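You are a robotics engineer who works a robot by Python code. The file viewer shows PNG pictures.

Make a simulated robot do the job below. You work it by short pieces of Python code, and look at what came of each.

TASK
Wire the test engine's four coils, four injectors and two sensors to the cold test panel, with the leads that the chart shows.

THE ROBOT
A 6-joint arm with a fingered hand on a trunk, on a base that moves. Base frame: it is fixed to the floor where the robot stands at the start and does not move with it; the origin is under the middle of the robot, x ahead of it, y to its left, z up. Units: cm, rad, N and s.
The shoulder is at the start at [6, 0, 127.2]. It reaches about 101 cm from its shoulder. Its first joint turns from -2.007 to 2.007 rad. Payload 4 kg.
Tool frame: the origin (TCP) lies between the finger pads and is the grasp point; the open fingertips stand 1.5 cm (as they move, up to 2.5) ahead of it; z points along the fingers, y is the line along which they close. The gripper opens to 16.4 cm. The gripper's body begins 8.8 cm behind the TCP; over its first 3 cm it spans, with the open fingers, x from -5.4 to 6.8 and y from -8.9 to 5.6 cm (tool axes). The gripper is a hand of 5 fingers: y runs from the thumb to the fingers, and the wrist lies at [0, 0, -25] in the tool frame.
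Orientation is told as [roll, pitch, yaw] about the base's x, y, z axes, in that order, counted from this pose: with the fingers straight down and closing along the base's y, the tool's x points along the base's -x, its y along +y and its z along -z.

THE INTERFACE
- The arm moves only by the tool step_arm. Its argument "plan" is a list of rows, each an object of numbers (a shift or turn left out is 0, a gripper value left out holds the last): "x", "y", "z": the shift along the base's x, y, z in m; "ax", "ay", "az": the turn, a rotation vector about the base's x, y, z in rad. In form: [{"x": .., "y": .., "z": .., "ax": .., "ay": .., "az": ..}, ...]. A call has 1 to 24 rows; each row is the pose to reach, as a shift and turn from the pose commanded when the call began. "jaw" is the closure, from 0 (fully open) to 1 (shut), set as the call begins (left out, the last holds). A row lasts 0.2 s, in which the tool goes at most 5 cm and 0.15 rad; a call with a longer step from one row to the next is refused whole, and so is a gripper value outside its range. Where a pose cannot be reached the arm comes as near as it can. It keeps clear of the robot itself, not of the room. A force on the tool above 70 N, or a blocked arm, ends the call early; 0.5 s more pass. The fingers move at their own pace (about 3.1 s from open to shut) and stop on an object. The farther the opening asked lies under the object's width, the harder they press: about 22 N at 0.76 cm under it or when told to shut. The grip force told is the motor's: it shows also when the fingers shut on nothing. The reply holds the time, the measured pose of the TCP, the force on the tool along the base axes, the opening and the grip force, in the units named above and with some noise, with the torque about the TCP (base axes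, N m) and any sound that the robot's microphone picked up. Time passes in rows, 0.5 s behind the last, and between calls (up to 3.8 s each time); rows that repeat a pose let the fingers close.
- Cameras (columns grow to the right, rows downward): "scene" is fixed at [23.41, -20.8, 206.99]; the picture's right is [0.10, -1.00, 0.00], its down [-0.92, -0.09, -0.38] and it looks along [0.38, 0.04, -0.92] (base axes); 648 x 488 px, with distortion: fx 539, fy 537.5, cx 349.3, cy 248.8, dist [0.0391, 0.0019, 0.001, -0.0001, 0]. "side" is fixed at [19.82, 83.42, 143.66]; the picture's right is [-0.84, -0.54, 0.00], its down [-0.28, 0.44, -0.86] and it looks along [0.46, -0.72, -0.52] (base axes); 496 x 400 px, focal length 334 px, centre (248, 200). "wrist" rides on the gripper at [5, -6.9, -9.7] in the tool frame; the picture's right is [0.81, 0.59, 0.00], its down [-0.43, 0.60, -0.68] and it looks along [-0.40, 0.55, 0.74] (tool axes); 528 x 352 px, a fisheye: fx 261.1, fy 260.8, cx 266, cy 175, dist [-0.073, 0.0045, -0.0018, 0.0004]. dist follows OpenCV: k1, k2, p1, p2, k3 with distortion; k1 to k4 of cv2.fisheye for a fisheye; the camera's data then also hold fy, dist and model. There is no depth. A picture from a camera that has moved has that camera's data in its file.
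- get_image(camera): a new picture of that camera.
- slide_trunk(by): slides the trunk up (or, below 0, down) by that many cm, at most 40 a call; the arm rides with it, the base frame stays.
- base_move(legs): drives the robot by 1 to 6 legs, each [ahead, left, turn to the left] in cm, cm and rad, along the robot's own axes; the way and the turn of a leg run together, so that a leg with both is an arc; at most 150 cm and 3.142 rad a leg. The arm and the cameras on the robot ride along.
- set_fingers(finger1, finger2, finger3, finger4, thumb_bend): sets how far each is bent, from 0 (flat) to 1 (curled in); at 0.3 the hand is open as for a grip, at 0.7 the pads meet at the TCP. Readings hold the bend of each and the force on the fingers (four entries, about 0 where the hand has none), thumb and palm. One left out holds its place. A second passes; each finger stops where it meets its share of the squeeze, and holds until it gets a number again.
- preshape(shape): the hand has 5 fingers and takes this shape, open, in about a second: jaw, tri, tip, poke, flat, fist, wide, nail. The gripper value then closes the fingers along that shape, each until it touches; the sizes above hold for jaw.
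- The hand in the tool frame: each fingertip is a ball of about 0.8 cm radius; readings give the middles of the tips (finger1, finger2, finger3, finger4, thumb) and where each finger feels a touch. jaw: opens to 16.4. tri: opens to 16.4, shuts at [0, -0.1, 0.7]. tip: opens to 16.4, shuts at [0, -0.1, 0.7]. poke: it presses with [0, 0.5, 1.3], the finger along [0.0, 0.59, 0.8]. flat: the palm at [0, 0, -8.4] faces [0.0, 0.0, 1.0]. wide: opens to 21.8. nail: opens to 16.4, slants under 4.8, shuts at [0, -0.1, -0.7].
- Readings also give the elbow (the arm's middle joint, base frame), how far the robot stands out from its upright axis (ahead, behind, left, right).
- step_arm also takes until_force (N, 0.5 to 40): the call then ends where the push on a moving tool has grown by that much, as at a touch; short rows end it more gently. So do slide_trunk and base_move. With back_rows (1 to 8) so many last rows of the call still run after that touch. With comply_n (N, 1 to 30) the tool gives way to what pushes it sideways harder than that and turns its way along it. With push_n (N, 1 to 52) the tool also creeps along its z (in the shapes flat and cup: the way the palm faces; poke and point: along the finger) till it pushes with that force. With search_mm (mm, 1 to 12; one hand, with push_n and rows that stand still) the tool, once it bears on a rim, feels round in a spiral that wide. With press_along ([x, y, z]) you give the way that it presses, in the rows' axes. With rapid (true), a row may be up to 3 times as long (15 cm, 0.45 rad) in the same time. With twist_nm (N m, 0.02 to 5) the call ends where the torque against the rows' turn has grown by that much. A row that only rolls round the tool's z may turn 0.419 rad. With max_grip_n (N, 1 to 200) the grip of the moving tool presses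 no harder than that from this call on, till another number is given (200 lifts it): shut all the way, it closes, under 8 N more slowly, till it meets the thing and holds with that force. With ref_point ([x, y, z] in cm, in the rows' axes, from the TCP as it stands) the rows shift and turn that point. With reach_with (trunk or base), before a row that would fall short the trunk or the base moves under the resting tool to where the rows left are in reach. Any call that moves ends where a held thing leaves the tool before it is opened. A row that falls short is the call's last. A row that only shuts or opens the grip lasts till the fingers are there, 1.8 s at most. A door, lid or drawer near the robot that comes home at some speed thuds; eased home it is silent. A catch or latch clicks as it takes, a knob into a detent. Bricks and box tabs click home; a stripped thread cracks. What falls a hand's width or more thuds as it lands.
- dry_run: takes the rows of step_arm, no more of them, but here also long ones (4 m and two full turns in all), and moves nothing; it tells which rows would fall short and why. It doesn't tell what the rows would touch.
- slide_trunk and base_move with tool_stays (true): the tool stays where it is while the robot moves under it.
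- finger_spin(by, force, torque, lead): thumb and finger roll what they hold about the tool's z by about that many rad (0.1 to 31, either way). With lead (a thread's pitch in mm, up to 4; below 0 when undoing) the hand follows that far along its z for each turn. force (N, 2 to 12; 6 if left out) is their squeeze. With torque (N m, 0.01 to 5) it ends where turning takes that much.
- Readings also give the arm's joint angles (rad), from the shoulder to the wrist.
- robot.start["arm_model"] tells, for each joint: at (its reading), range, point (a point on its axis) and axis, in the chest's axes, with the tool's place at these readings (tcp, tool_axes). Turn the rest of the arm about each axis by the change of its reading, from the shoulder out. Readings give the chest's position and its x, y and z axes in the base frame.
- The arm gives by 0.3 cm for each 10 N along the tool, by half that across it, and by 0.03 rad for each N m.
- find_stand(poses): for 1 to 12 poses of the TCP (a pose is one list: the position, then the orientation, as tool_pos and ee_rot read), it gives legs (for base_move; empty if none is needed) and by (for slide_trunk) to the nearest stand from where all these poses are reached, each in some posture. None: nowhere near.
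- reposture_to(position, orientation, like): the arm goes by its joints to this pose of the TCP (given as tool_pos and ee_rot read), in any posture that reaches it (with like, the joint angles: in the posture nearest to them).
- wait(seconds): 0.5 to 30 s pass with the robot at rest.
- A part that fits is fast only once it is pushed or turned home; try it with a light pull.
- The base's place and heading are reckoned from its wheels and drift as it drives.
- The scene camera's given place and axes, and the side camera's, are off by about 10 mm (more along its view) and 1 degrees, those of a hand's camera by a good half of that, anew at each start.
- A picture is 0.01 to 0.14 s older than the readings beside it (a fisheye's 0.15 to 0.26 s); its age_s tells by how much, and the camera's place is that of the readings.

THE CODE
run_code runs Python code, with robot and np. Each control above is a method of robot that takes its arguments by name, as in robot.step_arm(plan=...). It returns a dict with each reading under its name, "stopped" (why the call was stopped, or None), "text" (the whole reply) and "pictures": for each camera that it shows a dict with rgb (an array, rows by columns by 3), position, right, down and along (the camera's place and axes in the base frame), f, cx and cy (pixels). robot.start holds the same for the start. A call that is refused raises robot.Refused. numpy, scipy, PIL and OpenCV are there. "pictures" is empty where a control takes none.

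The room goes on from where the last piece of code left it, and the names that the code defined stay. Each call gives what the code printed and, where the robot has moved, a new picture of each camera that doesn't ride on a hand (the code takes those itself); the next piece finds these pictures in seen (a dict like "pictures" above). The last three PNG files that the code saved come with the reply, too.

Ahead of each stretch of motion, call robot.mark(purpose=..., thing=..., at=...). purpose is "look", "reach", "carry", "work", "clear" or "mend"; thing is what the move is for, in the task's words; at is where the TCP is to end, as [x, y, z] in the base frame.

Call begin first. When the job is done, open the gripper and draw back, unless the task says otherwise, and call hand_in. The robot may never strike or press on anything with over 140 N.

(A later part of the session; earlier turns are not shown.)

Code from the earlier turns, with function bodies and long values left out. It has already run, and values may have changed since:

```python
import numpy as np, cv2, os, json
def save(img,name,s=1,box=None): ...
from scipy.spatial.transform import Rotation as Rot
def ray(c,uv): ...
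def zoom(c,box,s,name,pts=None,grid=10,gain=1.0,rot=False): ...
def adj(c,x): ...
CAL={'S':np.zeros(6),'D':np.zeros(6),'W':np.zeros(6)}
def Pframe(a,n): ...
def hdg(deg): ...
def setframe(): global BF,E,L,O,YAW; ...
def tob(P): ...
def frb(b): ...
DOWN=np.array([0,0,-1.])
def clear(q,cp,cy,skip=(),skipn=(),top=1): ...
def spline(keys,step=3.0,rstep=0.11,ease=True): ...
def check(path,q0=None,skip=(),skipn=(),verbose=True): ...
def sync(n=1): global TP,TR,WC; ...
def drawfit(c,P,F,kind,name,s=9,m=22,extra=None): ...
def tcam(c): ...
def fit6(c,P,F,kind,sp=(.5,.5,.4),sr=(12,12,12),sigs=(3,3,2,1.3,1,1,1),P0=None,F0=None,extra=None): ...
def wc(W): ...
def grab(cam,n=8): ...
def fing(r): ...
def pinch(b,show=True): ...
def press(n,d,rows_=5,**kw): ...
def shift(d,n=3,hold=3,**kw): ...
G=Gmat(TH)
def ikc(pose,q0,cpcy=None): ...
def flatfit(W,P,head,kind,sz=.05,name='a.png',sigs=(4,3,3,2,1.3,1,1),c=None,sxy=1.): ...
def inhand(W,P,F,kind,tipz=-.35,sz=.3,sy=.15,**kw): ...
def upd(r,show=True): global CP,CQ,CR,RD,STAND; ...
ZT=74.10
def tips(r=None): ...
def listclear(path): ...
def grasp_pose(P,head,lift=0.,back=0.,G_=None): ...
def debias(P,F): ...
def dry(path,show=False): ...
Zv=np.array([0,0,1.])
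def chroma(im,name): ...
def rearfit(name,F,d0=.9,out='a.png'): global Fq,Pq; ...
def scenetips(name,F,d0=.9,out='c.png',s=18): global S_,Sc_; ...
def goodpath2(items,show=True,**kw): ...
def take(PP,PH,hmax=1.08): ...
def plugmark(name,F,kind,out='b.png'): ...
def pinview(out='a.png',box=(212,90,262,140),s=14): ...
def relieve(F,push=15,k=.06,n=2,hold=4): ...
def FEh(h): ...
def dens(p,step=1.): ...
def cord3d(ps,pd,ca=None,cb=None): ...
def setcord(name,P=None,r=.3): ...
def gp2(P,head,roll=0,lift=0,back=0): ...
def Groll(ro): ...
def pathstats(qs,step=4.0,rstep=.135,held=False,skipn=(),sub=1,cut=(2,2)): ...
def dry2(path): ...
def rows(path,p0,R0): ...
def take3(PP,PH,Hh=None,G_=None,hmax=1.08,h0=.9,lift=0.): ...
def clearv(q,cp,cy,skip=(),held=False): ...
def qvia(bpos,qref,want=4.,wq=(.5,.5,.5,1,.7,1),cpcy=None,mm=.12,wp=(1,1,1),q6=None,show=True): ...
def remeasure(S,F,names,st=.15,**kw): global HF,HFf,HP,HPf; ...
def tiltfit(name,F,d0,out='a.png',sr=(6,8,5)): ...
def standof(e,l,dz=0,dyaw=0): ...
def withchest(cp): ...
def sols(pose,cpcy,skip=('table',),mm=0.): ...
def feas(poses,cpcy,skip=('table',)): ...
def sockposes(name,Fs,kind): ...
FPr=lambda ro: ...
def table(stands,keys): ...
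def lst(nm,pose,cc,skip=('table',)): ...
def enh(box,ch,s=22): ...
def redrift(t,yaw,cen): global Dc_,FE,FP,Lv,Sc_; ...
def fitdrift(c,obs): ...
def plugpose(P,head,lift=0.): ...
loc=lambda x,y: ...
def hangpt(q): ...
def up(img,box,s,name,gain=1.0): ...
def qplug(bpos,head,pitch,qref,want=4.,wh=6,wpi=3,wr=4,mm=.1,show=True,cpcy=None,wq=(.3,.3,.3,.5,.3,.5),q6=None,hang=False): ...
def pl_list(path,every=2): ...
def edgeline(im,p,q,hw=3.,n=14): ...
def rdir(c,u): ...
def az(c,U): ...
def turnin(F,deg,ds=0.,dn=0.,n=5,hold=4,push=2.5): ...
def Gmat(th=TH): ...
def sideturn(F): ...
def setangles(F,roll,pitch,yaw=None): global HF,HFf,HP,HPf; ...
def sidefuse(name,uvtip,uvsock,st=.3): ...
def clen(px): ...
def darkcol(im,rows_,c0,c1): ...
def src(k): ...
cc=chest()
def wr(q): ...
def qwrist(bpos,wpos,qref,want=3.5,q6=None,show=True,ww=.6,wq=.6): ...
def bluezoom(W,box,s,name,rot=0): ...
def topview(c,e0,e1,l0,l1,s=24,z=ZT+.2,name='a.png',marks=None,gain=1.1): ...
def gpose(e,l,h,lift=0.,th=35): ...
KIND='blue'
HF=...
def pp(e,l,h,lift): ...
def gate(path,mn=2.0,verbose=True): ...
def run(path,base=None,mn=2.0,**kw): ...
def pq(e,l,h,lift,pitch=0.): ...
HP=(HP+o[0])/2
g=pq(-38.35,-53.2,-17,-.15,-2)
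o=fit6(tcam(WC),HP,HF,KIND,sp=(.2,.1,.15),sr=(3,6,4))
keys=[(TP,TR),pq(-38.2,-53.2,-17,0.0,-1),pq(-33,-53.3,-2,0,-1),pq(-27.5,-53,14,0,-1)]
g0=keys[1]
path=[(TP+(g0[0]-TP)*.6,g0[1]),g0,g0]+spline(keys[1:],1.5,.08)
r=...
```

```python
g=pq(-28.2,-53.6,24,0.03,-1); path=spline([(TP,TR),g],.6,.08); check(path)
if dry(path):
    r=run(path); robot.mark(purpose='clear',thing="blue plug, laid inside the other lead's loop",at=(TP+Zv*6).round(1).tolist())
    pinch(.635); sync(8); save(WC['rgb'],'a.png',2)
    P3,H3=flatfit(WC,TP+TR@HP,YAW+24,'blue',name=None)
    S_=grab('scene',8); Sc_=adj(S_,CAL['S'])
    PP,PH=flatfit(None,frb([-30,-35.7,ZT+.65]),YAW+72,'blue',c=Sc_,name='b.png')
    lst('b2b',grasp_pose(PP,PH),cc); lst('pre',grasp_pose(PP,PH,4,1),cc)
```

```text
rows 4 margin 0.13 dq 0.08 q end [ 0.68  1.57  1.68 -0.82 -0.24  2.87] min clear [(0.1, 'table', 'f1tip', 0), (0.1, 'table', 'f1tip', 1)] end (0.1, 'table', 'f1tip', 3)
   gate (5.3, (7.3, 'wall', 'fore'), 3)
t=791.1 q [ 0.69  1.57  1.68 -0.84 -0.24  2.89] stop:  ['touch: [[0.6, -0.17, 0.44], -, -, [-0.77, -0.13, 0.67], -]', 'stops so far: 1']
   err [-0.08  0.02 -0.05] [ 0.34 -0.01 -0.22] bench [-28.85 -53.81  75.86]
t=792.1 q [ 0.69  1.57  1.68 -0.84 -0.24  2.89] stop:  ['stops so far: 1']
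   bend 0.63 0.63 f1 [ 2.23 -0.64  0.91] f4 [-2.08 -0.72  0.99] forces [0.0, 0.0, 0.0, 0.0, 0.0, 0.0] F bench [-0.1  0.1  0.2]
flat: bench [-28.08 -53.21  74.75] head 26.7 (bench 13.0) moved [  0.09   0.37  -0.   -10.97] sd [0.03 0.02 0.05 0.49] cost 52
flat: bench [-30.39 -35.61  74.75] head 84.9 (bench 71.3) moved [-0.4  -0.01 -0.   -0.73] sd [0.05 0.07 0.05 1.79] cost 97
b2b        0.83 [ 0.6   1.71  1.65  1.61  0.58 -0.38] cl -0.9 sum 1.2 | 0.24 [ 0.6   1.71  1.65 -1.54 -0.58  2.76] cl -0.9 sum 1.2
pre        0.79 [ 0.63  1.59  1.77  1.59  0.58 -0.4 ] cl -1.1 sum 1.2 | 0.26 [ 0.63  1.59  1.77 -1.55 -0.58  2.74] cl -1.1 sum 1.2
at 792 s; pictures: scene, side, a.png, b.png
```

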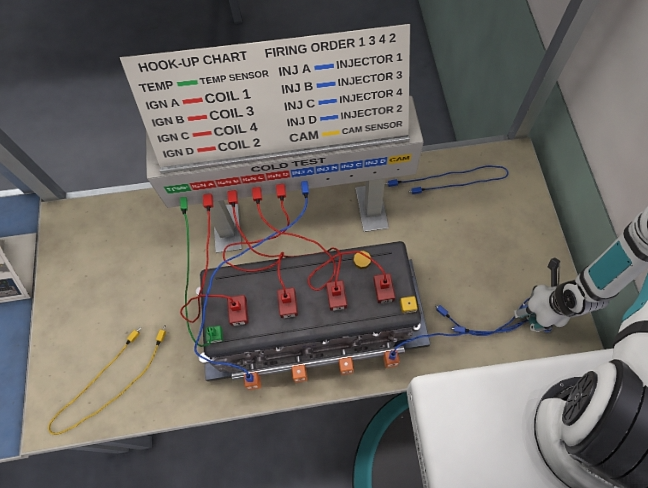

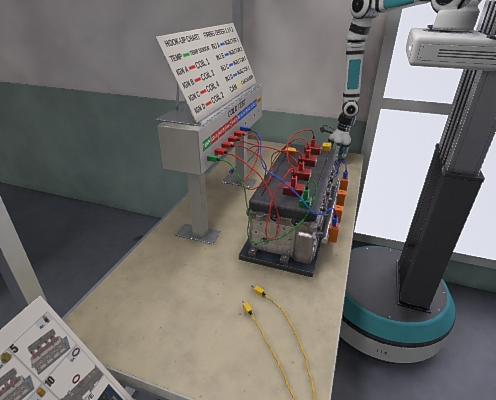

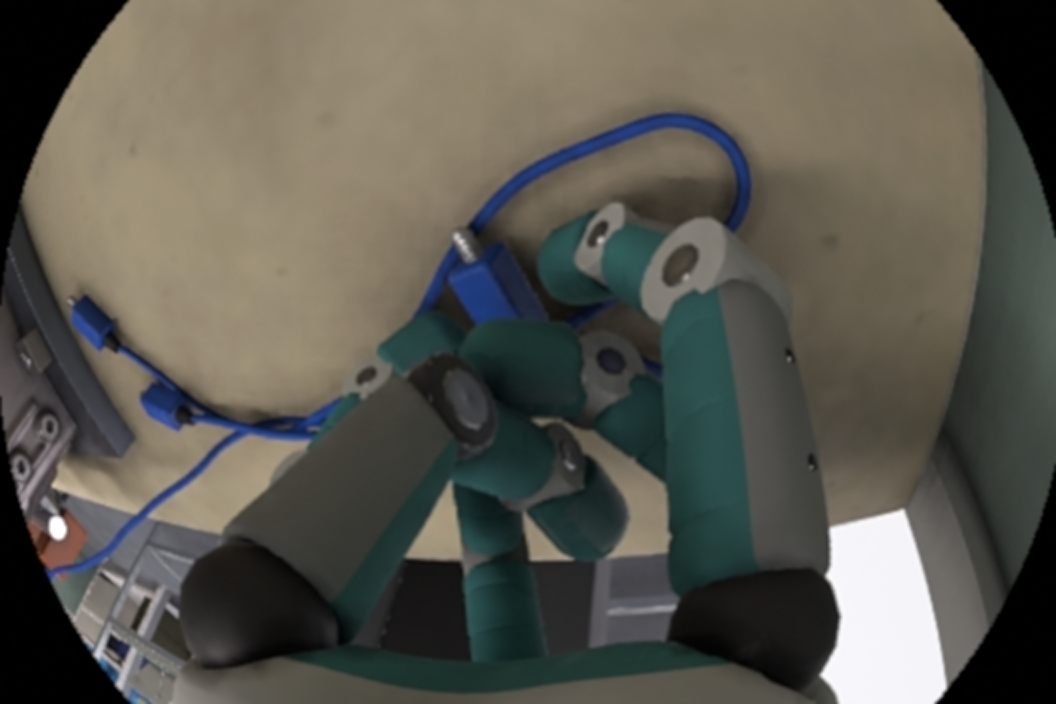

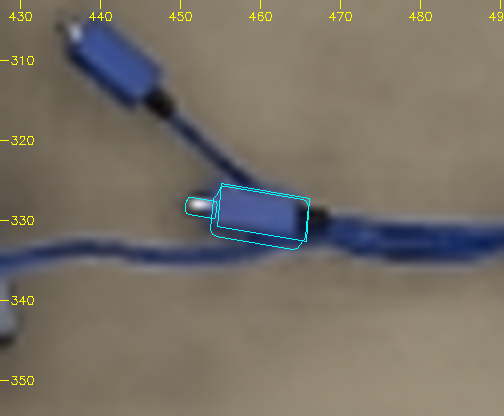

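```python
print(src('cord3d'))
zoom(Sc_,(380,315,500,370),9,'a.png',gain=1.1); zoom(WC,(10,140,170,300),6,'b.png',gain=1.2)
```

```text
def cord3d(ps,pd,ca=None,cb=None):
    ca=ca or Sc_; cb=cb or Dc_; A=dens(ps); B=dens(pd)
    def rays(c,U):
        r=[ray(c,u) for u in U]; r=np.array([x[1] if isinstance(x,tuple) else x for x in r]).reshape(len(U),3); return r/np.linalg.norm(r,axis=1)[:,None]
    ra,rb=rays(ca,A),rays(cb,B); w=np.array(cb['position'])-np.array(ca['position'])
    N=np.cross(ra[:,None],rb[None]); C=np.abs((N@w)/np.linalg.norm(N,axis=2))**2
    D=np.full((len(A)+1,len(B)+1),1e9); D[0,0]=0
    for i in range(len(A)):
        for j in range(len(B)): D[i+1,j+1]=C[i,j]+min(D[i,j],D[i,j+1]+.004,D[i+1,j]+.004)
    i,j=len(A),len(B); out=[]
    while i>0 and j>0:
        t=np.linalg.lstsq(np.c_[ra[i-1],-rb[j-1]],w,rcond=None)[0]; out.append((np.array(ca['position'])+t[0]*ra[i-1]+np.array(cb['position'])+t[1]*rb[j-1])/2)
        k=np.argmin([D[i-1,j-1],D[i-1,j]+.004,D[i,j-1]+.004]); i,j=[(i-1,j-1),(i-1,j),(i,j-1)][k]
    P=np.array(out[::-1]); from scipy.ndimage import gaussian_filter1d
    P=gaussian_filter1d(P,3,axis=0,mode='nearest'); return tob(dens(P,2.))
at 792 s; pictures: a.png, b.png
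```

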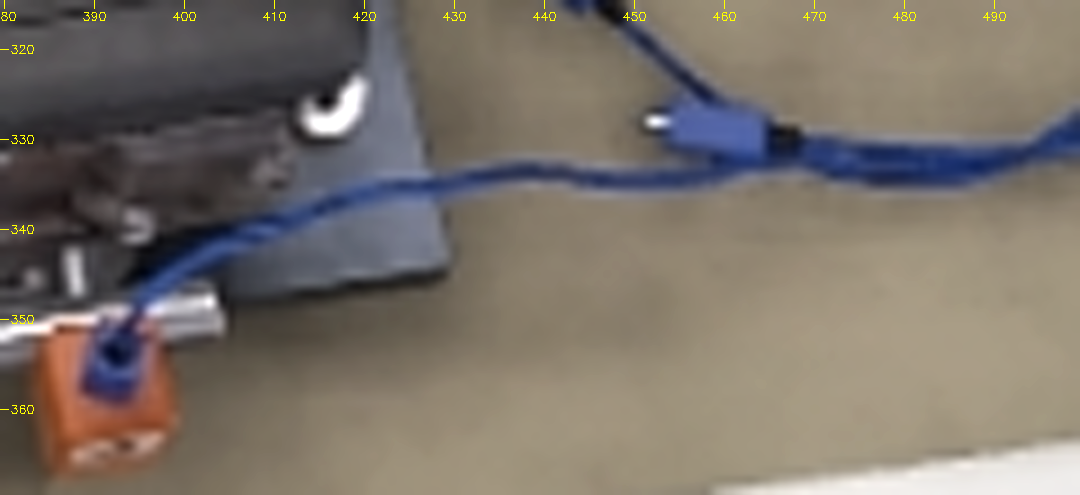

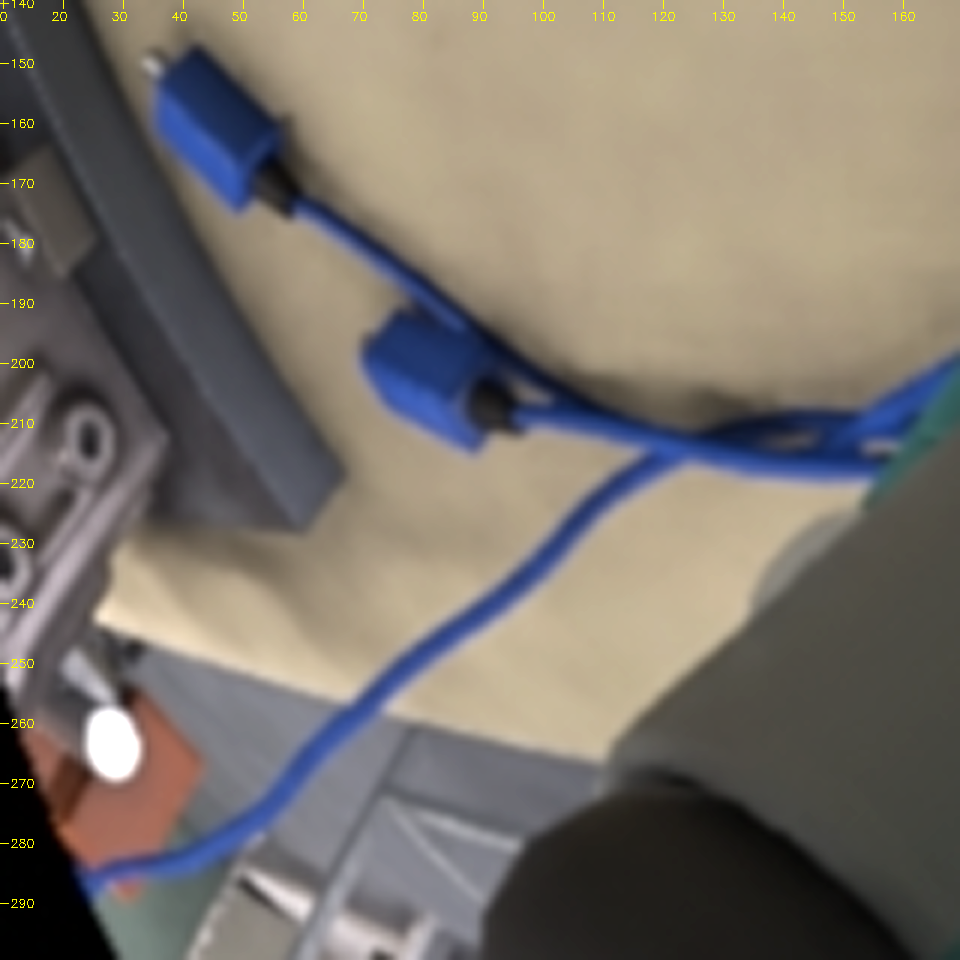

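```python
cw=wc(WC)
ps=np.array([(476,332),(468,332.3),(462,333.3),(452,334.6),(438,333.7),(424,335.3),(412,339),(402,343)],float)
pw_=np.array([(127,214),(117,217),(108,223),(97,236),(80,249),(62,265),(53,276),(40,283),(23,287)],float)
P=cord3d(ps,pw_,Sc_,cw); print(P.round(1))
PPw,PHw=flatfit(WC,PP,PH,'blue',name='a.png')
```

```text
[[-32.1 -39.9  74.3]
 [-32.1 -39.1  76.1]
 [-32.2 -38.5  78. ]
 [-32.4 -37.   79.4]
 [-32.6 -35.6  80.7]
 [-32.9 -34.2  82.1]
 [-33.1 -32.6  83.2]
 [-33.2 -30.8  84.2]
 [-33.1 -29.1  85.2]
 [-33.1 -27.2  85.9]
 [-33.3 -25.2  85.9]
 [-33.8 -23.3  85.9]
 [-34.3 -21.3  85.9]]
flat: bench [-30.44 -35.83  74.83] head 84.0 (bench 70.3) moved [ 0.   -0.23  0.08 -0.95] sd [0.05 0.08 0.05 0.78] cost 81
at 792 s; pictures: a.png
```

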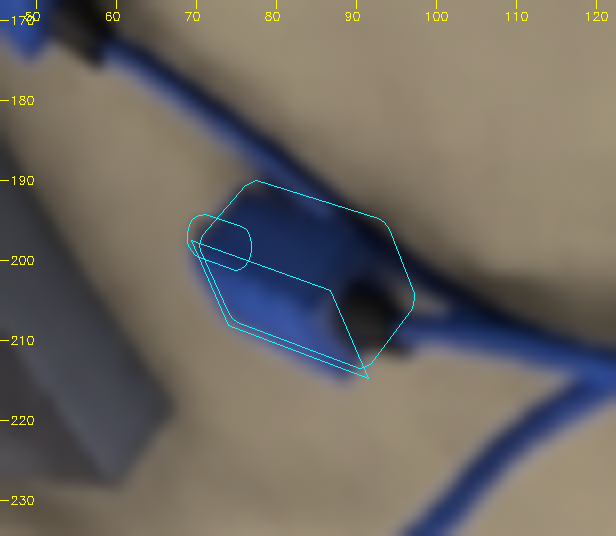

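```python
setcord('blue4',dens(np.array([[-36.3,-16.5,90],[-35.5,-17.5,92],[-34.5,-21,90.5],[-33.6,-26,86],[-33,-32,80.5],[-32.4,-36.5,77],[-32,-40,74.6]]),1.5),.4)
G35=G
g=grasp_pose(PP,PH,4,1); g=(g[0]+E*1.5,g[1])
qG=ikc(g,[.63,1.59,1.77,-1.55,-.58,2.74]); print(qG,clear(qG,*cc,top=4))
q1=ikc((TP+Zv*4.5,TR),CQ)
q2=qvia([-28,-46,84],(q1+qG)/2,want=3)
path=goodpath2([q1,q2,qG]); listclear(path)
if path and gate(path):
    robot.mark(purpose='reach',thing='upper plug of the second blue lead',at=path[-1][0].round(1).tolist())
    r=run(path); sync(12); WA=WC; save(WC['rgb'],'a.png',2); S_=grab('scene',8); Sc_=adj(S_,CAL['S']); _=topview(Sc_,-42,-15,-66,-27,28,name='b.png')
```

```text
[ 0.59  1.59  1.76 -1.54 -0.58  2.77] [(-0.2, 'blue4~16', 'f4tip'), (0.1, 'blue4~17', 'f4tip'), (0.4, 'blue4~15', 'f4tip'), (1.0, 'blue4~18', 'f4tip')]
   via [-28. -46.  84.] [ 0.65  1.39  1.92 -1.19 -0.43  2.82] (7.9, 'blue4~19', 'f4tip') plug dir [ 0.66  0.72 -0.21] from i1 62
rows 10 margin 0.12 dq 0.10 q end [ 0.59  1.59  1.76 -1.54 -0.58  2.77] min clear [(0.1, 'blue4~16', 'f4tip', 9), (1.2, 'blue4~16', 'f4tip', 8)] end (0.1, 'blue4~16', 'f4tip', 9)
   way [[-29, -54, 78], [-29, -53, 81], [-29, -51, 82], [-29, -49, 83], [-28, -47, 83], [-28, -45, 84], [-28, -43, 84], [-28, -41, 82], [-29, -39, 80], [-30, -38, 79]] min|j6| 0.242 dry True
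0 [-29. -54.  78.] [ 0.69  1.52  1.73 -0.82 -0.24  2.88] [(2.1, 'table', 'f1tip'), (7.1, 'wall', 'fore')]
2 [-29. -51.  82.] [ 0.67  1.41  1.88 -0.93 -0.3   2.85] [(6.2, 'table', 'f1tip'), (7.5, 'wall', 'fore')]
4 [-28. -47.  83.] [ 0.65  1.39  1.92 -1.13 -0.4   2.83] [(7.8, 'table', 'f1tip'), (8.0, 'blue4~19', 'f4tip')]
6 [-28. -43.  84.] [ 0.63  1.42  1.9  -1.32 -0.49  2.81] [(6.3, 'blue4~17', 'f4tip'), (6.3, 'blue4~18', 'f4tip')]
8 [-29. -39.  80.] [ 0.6   1.56  1.79 -1.5  -0.57  2.78] [(1.2, 'blue4~16', 'f4tip'), (1.3, 'blue4~17', 'f4tip')]
   gate (5.1, (7.1, 'wall', 'fore'), 0)
   gate (5.1, (7.1, 'wall', 'fore'), 0)
t=794.6 q [ 0.58  1.58  1.77 -1.53 -0.58  2.77] stop:  ['stops so far: 1']
   err [-0.07  0.19  0.16] [-0.29  0.02  0.44] bench [-29.63 -37.53  79.64]
at 795 s; pictures: scene, side, a.png, b.png
```

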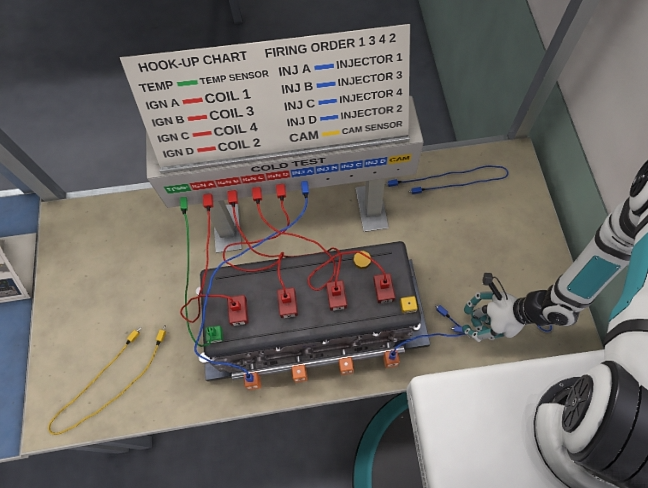

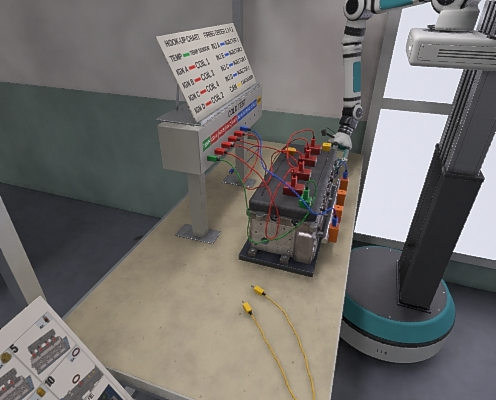

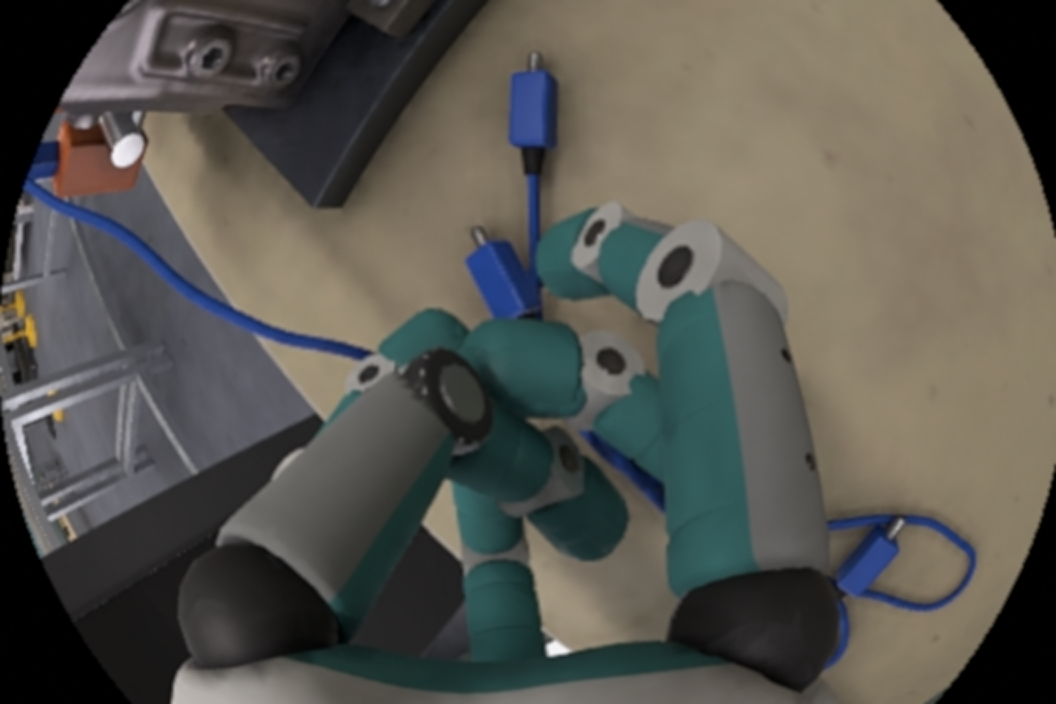

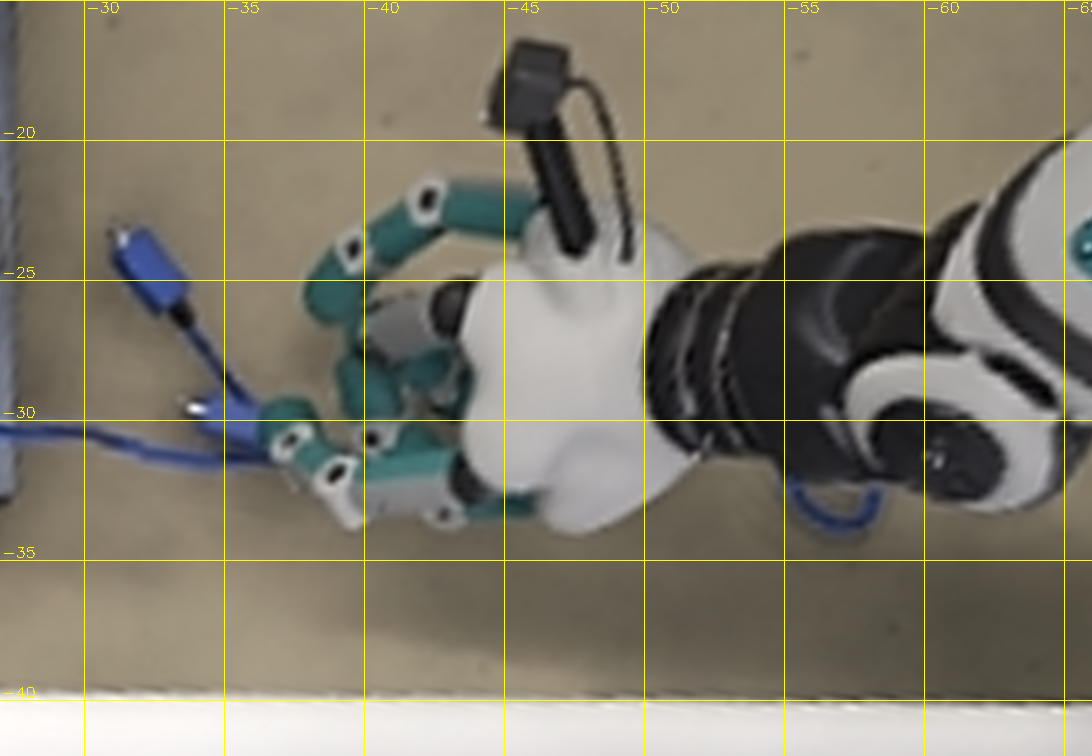

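```python
cw2=wc(WC)
pw2=np.array([(185,178.5),(160,172),(130,164),(105,151),(85,139),(62,118),(40,108),(15,94)],float)
def nearline(c1,p1,c2_,p2,idx):
    B=dens(p2,.5); out=[]
    for u in p1:
        r1=ray(c1,u); r1=r1[1] if isinstance(r1,tuple) else r1; r1=np.ravel(r1); best=(9,)
        for v in B:
            r2=ray(c2_,v); r2=np.ravel(r2[1] if isinstance(r2,tuple) else r2); w=np.array(c2_['position'])-np.array(c1['position'])
            t=np.linalg.lstsq(np.c_[r1,-r2],w,rcond=None)[0]; a=np.array(c1['position'])+t[0]*r1; b=np.array(c2_['position'])+t[1]*r2
            if np.linalg.norm(a-b)<best[0]: best=(np.linalg.norm(a-b),tob((a+b)/2))
        out.append(np.r_[best[1],best[0]])
    return np.array(out).round(1)
print(nearline(cw2,pw2[:6],Sc_,ps,0)); print(nearline(cw2,pw2[:6],cw,pw_,0))
PP,PH=flatfit(WC,PP,PH,'blue',name='a.png',sz=.2)
o=fit6(cw2,PP,Pframe(hdg(PH),DOWN),'blue',sp=(.3,.3,.2),sr=(10,10,5)); print(tob(o[0]),o[2]['x'],o[2]['cost']); drawfit(cw2,o[0],o[1],'blue','b.png',9)
print(tob(tips()@TR.T+TP))
```

```text
[[-32.6 -35.1  80.7   0. ]
 [-32.8 -34.1  81.7   0. ]
 [-33.1 -32.8  82.9   0. ]
 [-33.2 -31.4  83.7   0. ]
 [-33.2 -30.3  84.6   0. ]
 [-33.  -28.3  85.5   0. ]]
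[[-33.  -34.9  80.1   0. ]
 [-33.2 -33.8  81.2   0. ]
 [-33.6 -32.4  82.3   0. ]
 [-33.5 -31.1  83.5   0. ]
 [-31.3 -32.2  86.1   0. ]
 [-36.2 -24.2  83.2   0. ]]
flat: bench [-30.45 -35.41  75.13] head 83.4 (bench 69.7) moved [-0.11  0.18  0.38 -1.57] sd [0.05 0.03 0.11 0.56] cost 22
[-30.42 -35.43  75.16] [-0.01, 0.04, -0.03, -6.43, -3.99, -2.42, -0.1, 0.0] 18
[[-27.36 -37.24  79.24]
 [-31.29 -35.83  79.15]]
at 795 s; pictures: a.png, b.png
```

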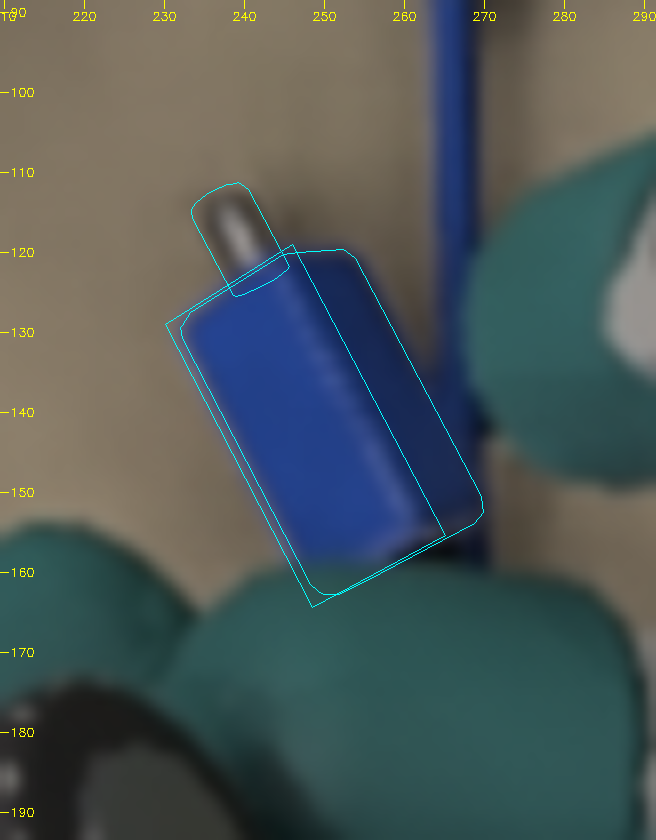

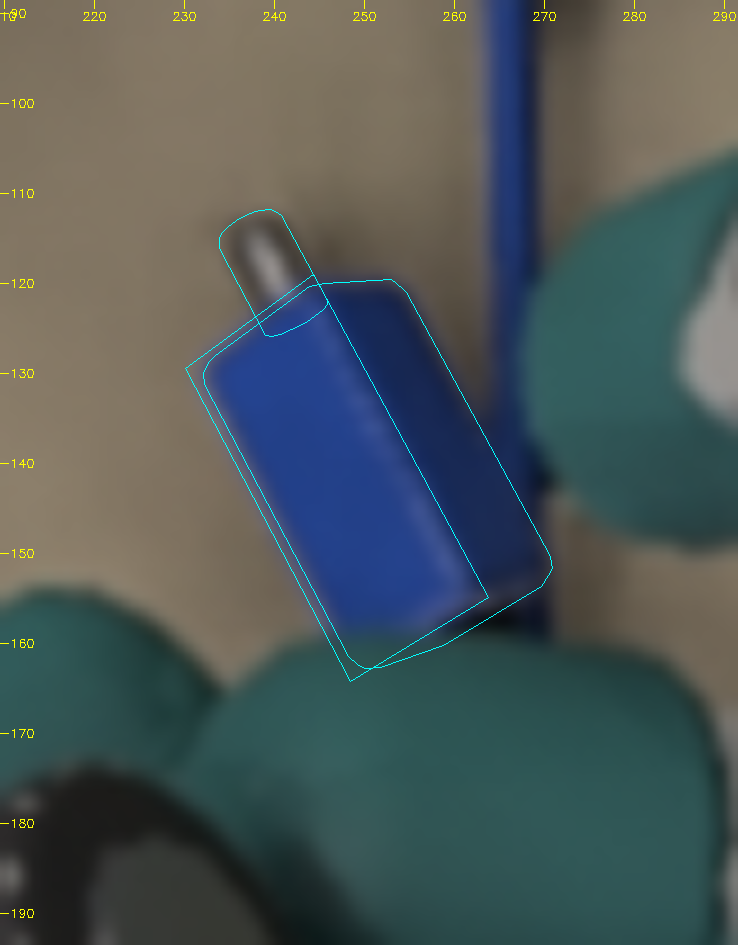

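```python
PP=np.array([o[0][0],o[0][1],ZT+.85]); PH=PH-1
g1=grasp_pose(PP,PH,2.6,.4); g1=(g1[0]+E*1.1,g1[1]); g2=grasp_pose(PP,PH,1.5,.15); g2=(g2[0]+E*.35,g2[1])
path=spline([(TP,TR),g1,g2],1.0,.06); check(path)
if dry(path):
    r=run(path); fing(r); sync(10); save(WC['rgb'],'a.png',2)
    cw3=wc(WC); o=fit6(cw3,o[0],o[1],'blue',sp=(.3,.3,.15),sr=(6,6,5)); print(tob(o[0]),o[2]['x'],o[2]['cost']); drawfit(cw3,o[0],o[1],'blue','b.png',7)
    t=tips()@TR.T+TP; print(((t-o[0])@o[1]).round(2),t[:,2]-ZT)
    S_=grab('scene',8); Sc_=adj(S_,CAL['S']); zoom(Sc_,(420,300,510,355),10,'c.png',gain=1.1)
```

```text
rows 5 margin 0.25 dq 0.04 q end [ 0.59  1.67  1.72 -1.44 -0.6   2.71] min clear [(-0.9, 'blue4~16', 'f4dip', 3), (-0.8, 'blue4~16', 'f4dip', 2)] end (-0.8, 'blue4~17', 'f4tip', 4)
   gate (5.2, (7.2, 'table', 'kn'), 4)
t=796.1 q [ 0.59  1.67  1.72 -1.43 -0.6   2.71] stop:  ['stops so far: 1']
   err [ 0.05  0.07 -0.05] [ 0.16  0.09 -0.53] bench [-30.51 -36.67  76.93]
   bend 0.63 0.63 f1 [ 2.07 -0.59  0.89] f4 [-2.11 -0.68  1.02] forces [0.0, 0.1, 0.1, 0.1, 0.0, 0.0] F bench [ 0.8 -0.3 -0.4]
[-30.35 -35.37  75.08] [0.09, 0.04, 0.08, -1.37, -0.98, -0.36, -0.18, 0.0] 20
[[-0.57  2.55 -1.08]
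 [-0.13 -1.58 -1.63]] [2.44 2.39]
at 796 s; pictures: scene, side, a.png, b.png, c.png
```

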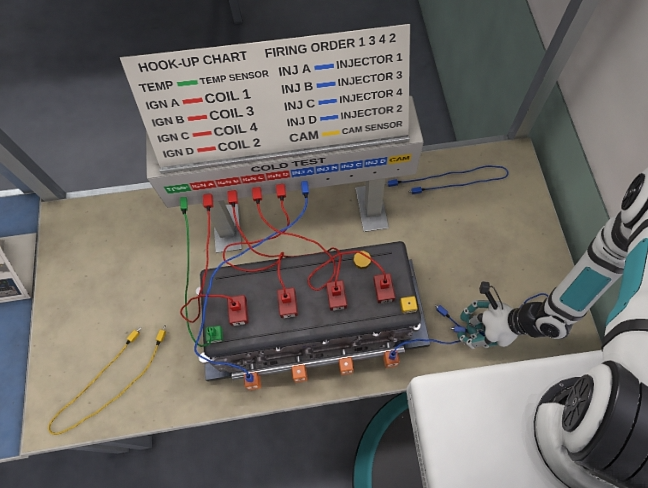

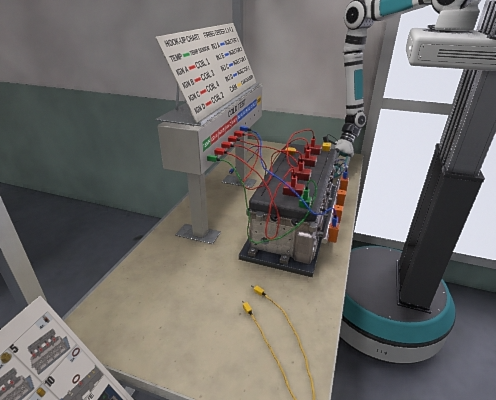

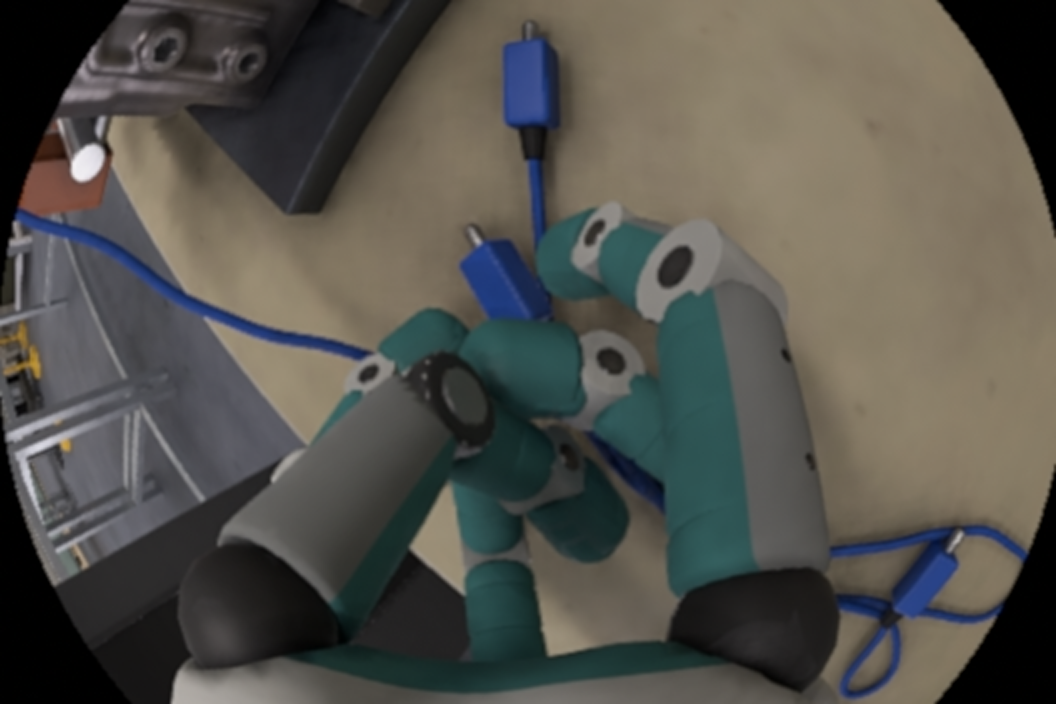

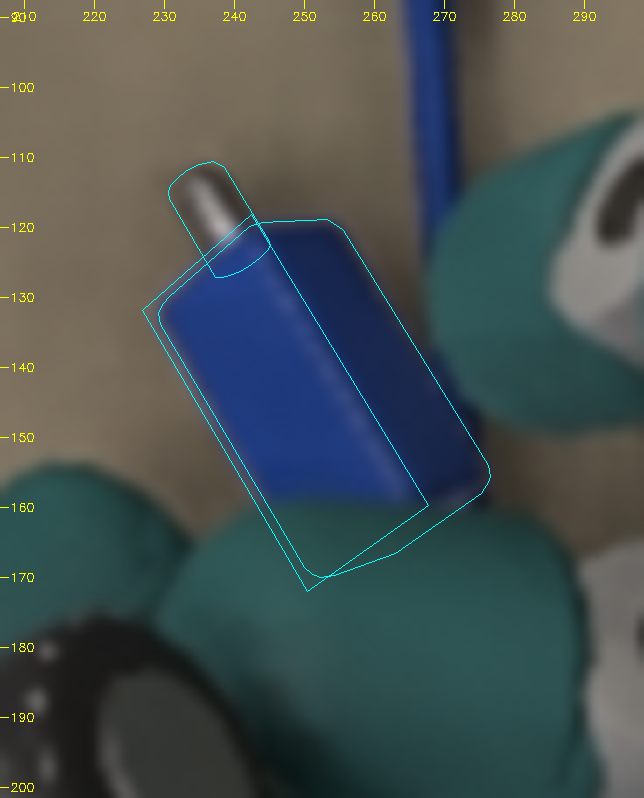

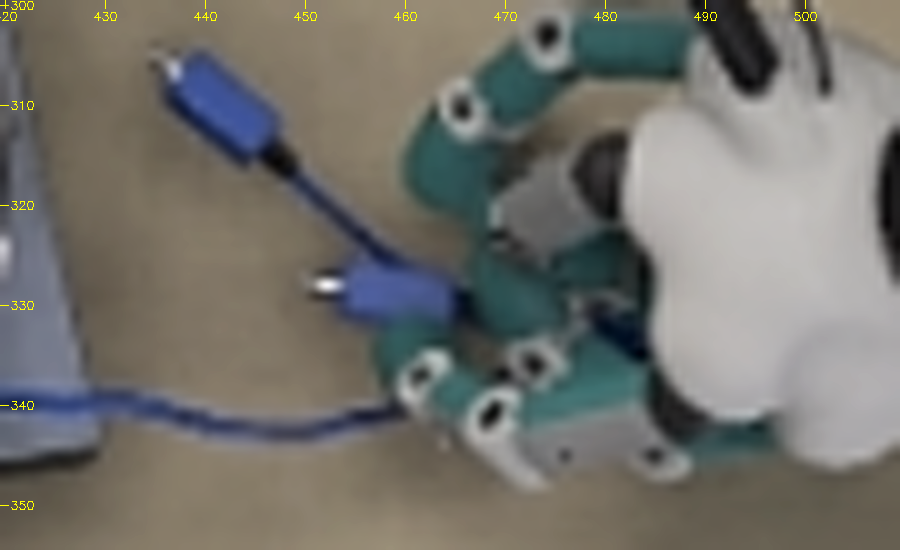

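```python
WB=WC; zoom(WC,(405,250,520,352),9,'c.png',gain=1.3)
r=shift(o[1]@np.array([.3,-.46,1.2]),n=2,hold=1); sync(8)
o=fit6(wc(WC),o[0],o[1],'blue',sp=(.3,.3,.1),sr=(6,6,5)); t=tips()@TR.T+TP; m=((t-o[0])@o[1]); print(tob(o[0]),o[2]['x'],o[2]['cost'],m.round(2),t[:,2]-ZT)
mm=m.mean(0)
if abs(mm[1])<.45 and -.55<mm[0]<.4 and -.45<mm[2]<.15:
    pinch(.78); pinch(.9); sync(10); WG=WC
    Pt=TR.T@(o[0]-TP); Ft=TR.T@o[1]; tw=tips()@TR.T+TP; TIPZ=float(o[0][2]-tw[:,2].mean()); print('TIPZ',TIPZ)
    HPf,HFf=inhand(WC,Pt,Ft,KIND,tipz=TIPZ,sz=.15,sr=(6,5,6))[:2]; HP,HF=debias(HPf,HFf); drawfit(tcam(WC),HPf,HFf,KIND,'a.png',8)
    print(HP,np.degrees(Rot.from_matrix(G.T@HF).as_rotvec()).round(1))
save(WC['rgb'],'b.png',2)
```

```text
t=797.0 q [ 0.59  1.71  1.68 -1.43 -0.6   2.71] stop:  ['stops so far: 1']
   bend 0.63 0.63 f1 [ 2.07 -0.59  0.89] f4 [-2.11 -0.68  1.02] forces [0.1, 0.0, 0.1, 0.1, 0.0, 0.1] F bench [-0.4  0.8  0.1]
   bench [-30.71 -36.46  75.6 ]
[-30.4  -35.39  75.07] [-0.04, -0.04, 0.01, -0.73, -1.59, -0.44, 0.03, 0.0] 19 [[-0.28  2.16  0.2 ]
 [ 0.17 -1.96 -0.41]] [1.12 1.06]
t=798.3 q [ 0.59  1.71  1.68 -1.43 -0.6   2.71] stop:  ['touch: [[0.66, -0.17, 0.45], -, -, [-0.74, -0.22, 0.33], -]', 'stops so far: 1']
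   bend 0.69 0.69 f1 [ 1.32 -0.18  0.83] f4 [-1.21 -0.2   0.75] forces [6.2, 0.0, 0.1, 7.2, 0.1, 0.0] F bench [-0.1  0.5  0.7]
t=799.2 q [ 0.59  1.71  1.68 -1.43 -0.6   2.71] stop:  ['touch: [[0.73, -0.13, 0.32], -, -, [-0.68, -0.14, 0.42], -]', 'stops so far: 1']
   bend 0.69 0.7 f1 [ 1.28 -0.1   0.74] f4 [-1.21 -0.2   0.75] forces [7.7, 0.0, 0.1, 8.7, 0.0, 0.0] F bench [-1.   0.5  1.4]
TIPZ -0.055660860140193336
in hand: shift [-0.19 -0.01  0.08] roll,pitch,yaw [-1.5 -7.8 -3.8] sd [0.04, 0.06, 0.09, 1.48, 2.21, 1.45] cost 24 co [-0.05, 0.0] tips [[-0.34, 1.28, -0.02], [-0.1, -1.2, -0.15]]
[-0.01 -0.25  0.95] [-1.5 -7.8 -3.8]
at 799 s; pictures: scene, side, c.png, a.png, b.png
```

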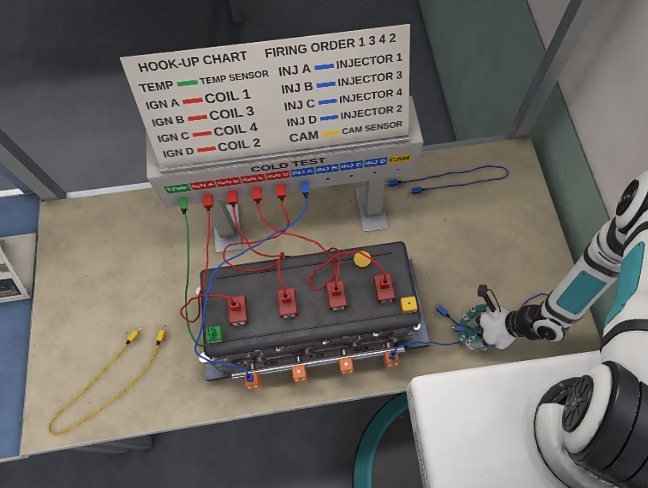

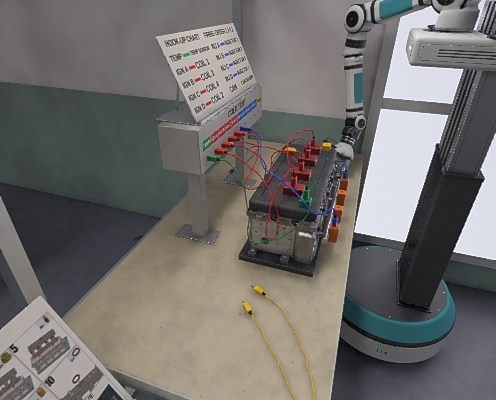

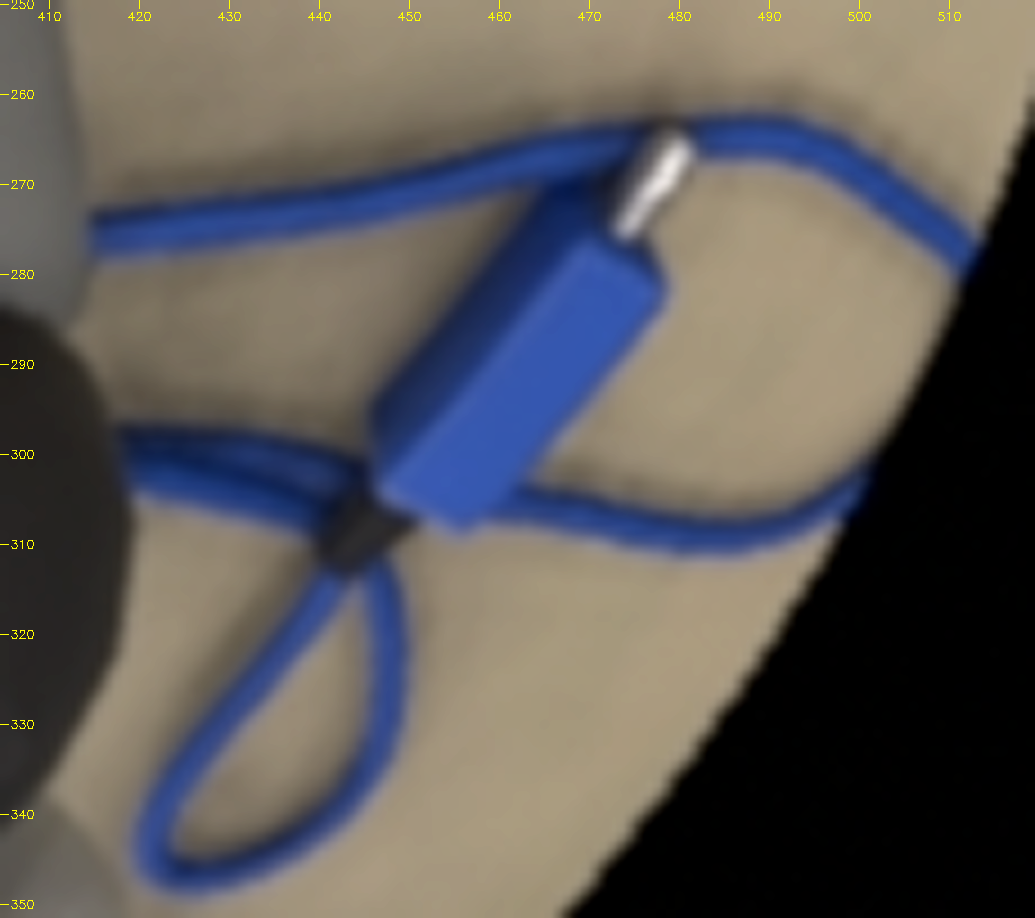

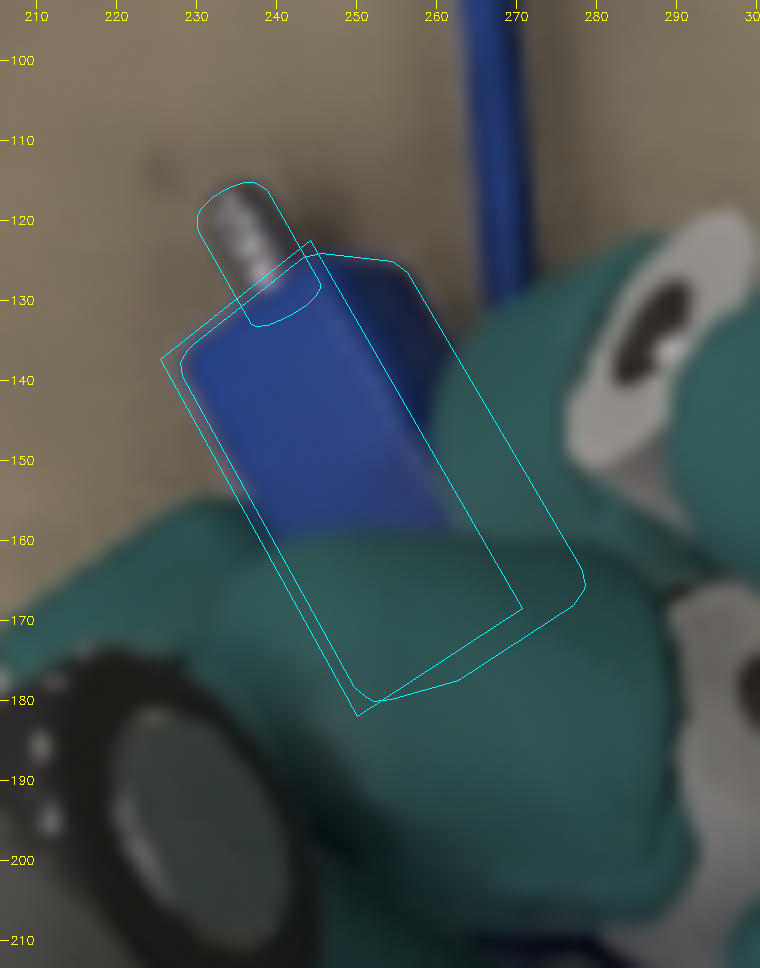

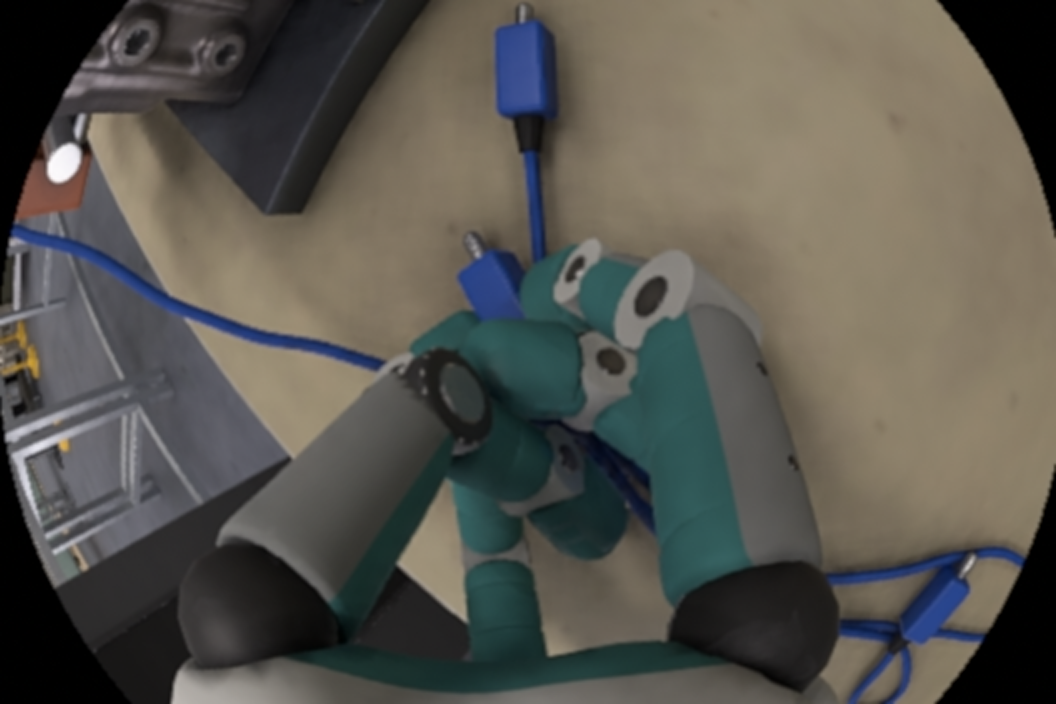

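```python
setcord('blue4',None)
q1=ikc((TP+Zv*3.5-E*.6,TR),CQ)
q2=qplug([-36,-40,84],68,-5,q1,want=4,q6=-.3)
q3=qplug([-40,-45,91],70,-22,q2,want=4,q6=-.3)
q4=qplug([-38,-47,99],72,-28,q3,want=4,q6=-.3)
q5=qplug([-35,-46,108],75,-25,q4,want=4,q6=-.3)
for its in ([q1,q2,q3,q4],[q1,q2,q3,q4,q5]):
    path=goodpath2(its)
    if path: pl_list(path); gate(path,3)
```

```text
via [-36. -40.  84.] [ 0.81  1.49  1.98 -1.49 -0.55  2.61] (4.0, 'wall', 'fore') head 68 pitch -8 roll -1 hang [-38.4 -46.   83.7]
   via [-40. -45.  91.] [ 0.84  1.2   2.24 -1.25 -0.32  2.34] (4.0, 'wall', 'fore') head 70 pitch -22 roll -2 hang [-42.  -50.9  91.1]
   via [-38. -47.  99.] [ 0.82  0.92  2.42 -1.25 -0.3   2.35] (6.1, 'chest', 'wrist') head 72 pitch -26 roll 2 hang [-40.  -52.7  99.2]
   via [-35.  -46.  107.9] [ 0.87  0.67  2.47 -1.93 -0.5   2.9 ] (7.4, 'chest', 'wrist') head 76 pitch -15 roll 8 hang [-36.6 -52.2 107.7]
rows 9 margin 0.15 dq 0.13 q end [ 0.82  0.92  2.42 -1.25 -0.3   2.35] min clear [(2.4, 'table', 'f1tip', 0), (3.5, 'wall', 'fore', 4)] end (6.1, 'chest', 'wrist', 8)
   way [[-31, -36, 78], [-33, -37, 81], [-35, -39, 83], [-37, -41, 85], [-39, -43, 88], [-40, -45, 90], [-40, -46, 94], [-39, -47, 97], [-38, -47, 99]] min|j6| 0.300 dry True
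0 [-31. -36.  78.] [ 0.59  1.66  1.75 -1.41 -0.61  2.68] h 72 p -8 r 1 [(2.4, 'table', 'f1tip'), (6.6, 'ebase', 'f4tip')]
2 [-35. -39.  83.] [ 0.77  1.53  1.93 -1.48 -0.57  2.63] h 69 p -7 r -0 [(5.0, 'wall', 'fore'), (7.3, 'table', 'f1tip')]
4 [-39. -43.  88.] [ 0.84  1.33  2.14 -1.34 -0.4   2.43] h 70 p -17 r -2 [(3.5, 'wall', 'fore'), (9.3, 'chest', 'fore')]
6 [-40. -46.  94.] [ 0.84  1.1   2.32 -1.25 -0.31  2.34] h 71 p -23 r -1 [(4.9, 'wall', 'fore'), (7.4, 'chest', 'wrist')]
8 [-38. -47.  99.] [ 0.82  0.92  2.42 -1.25 -0.3   2.35] h 72 p -26 r 2 [(6.1, 'chest', 'wrist'), (7.4, 'wall', 'fore')]
   gate (0.5, (3.5, 'wall', 'fore'), 4)
rows 12 margin 0.10 dq 0.28 q end [ 0.87  0.67  2.47 -1.93 -0.5   2.9 ] min clear [(2.4, 'table', 'f1tip', 0), (3.5, 'wall', 'fore', 4)] end (7.4, 'chest', 'wrist', 11)
   way [[-31, -36, 78], [-33, -37, 81], [-35, -39, 83], [-37, -41, 85], [-39, -43, 88], [-40, -45, 91], [-40, -45, 94], [-39, -46, 98], [-37, -48, 101], [-35, -48, 104], [-35, -47, 107], [-35, -46, 108]] min|j6| 0.300 dry True
0 [-31. -36.  78.] [ 0.59  1.65  1.75 -1.41 -0.61  2.68] h 72 p -8 r 1 [(2.4, 'table', 'f1tip'), (6.6, 'ebase', 'f4tip')]
2 [-35. -39.  83.] [ 0.77  1.52  1.93 -1.48 -0.57  2.63] h 68 p -8 r -0 [(4.9, 'wall', 'fore'), (7.4, 'table', 'f1tip')]
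4 [-39. -43.  88.] [ 0.84  1.33  2.14 -1.33 -0.39  2.43] h 70 p -17 r -2 [(3.5, 'wall', 'fore'), (9.3, 'chest', 'fore')]
6 [-40. -45.  94.] [ 0.83  1.09  2.33 -1.25 -0.31  2.34] h 71 p -23 r -1 [(5.1, 'wall', 'fore'), (7.2, 'chest', 'wrist')]
8 [-37. -48. 101.] [ 0.82  0.86  2.43 -1.29 -0.31  2.39] h 72 p -26 r 4 [(6.4, 'chest', 'wrist'), (8.2, 'wall', 'fore')]
10 [-35. -47. 107.] [ 0.86  0.7   2.46 -1.8  -0.46  2.8 ] h 75 p -17 r 8 [(7.1, 'chest', 'wrist'), (8.6, 'wall', 'wrist')]
11 [-35. -46. 108.] [ 0.87  0.67  2.47 -1.93 -0.5   2.9 ] h 76 p -15 r 8 [(7.4, 'chest', 'wrist'), (8.3, 'wall', 'wrist')]
   gate (0.5, (3.5, 'wall', 'fore'), 4)
at 799 s; pictures: scene, side
```

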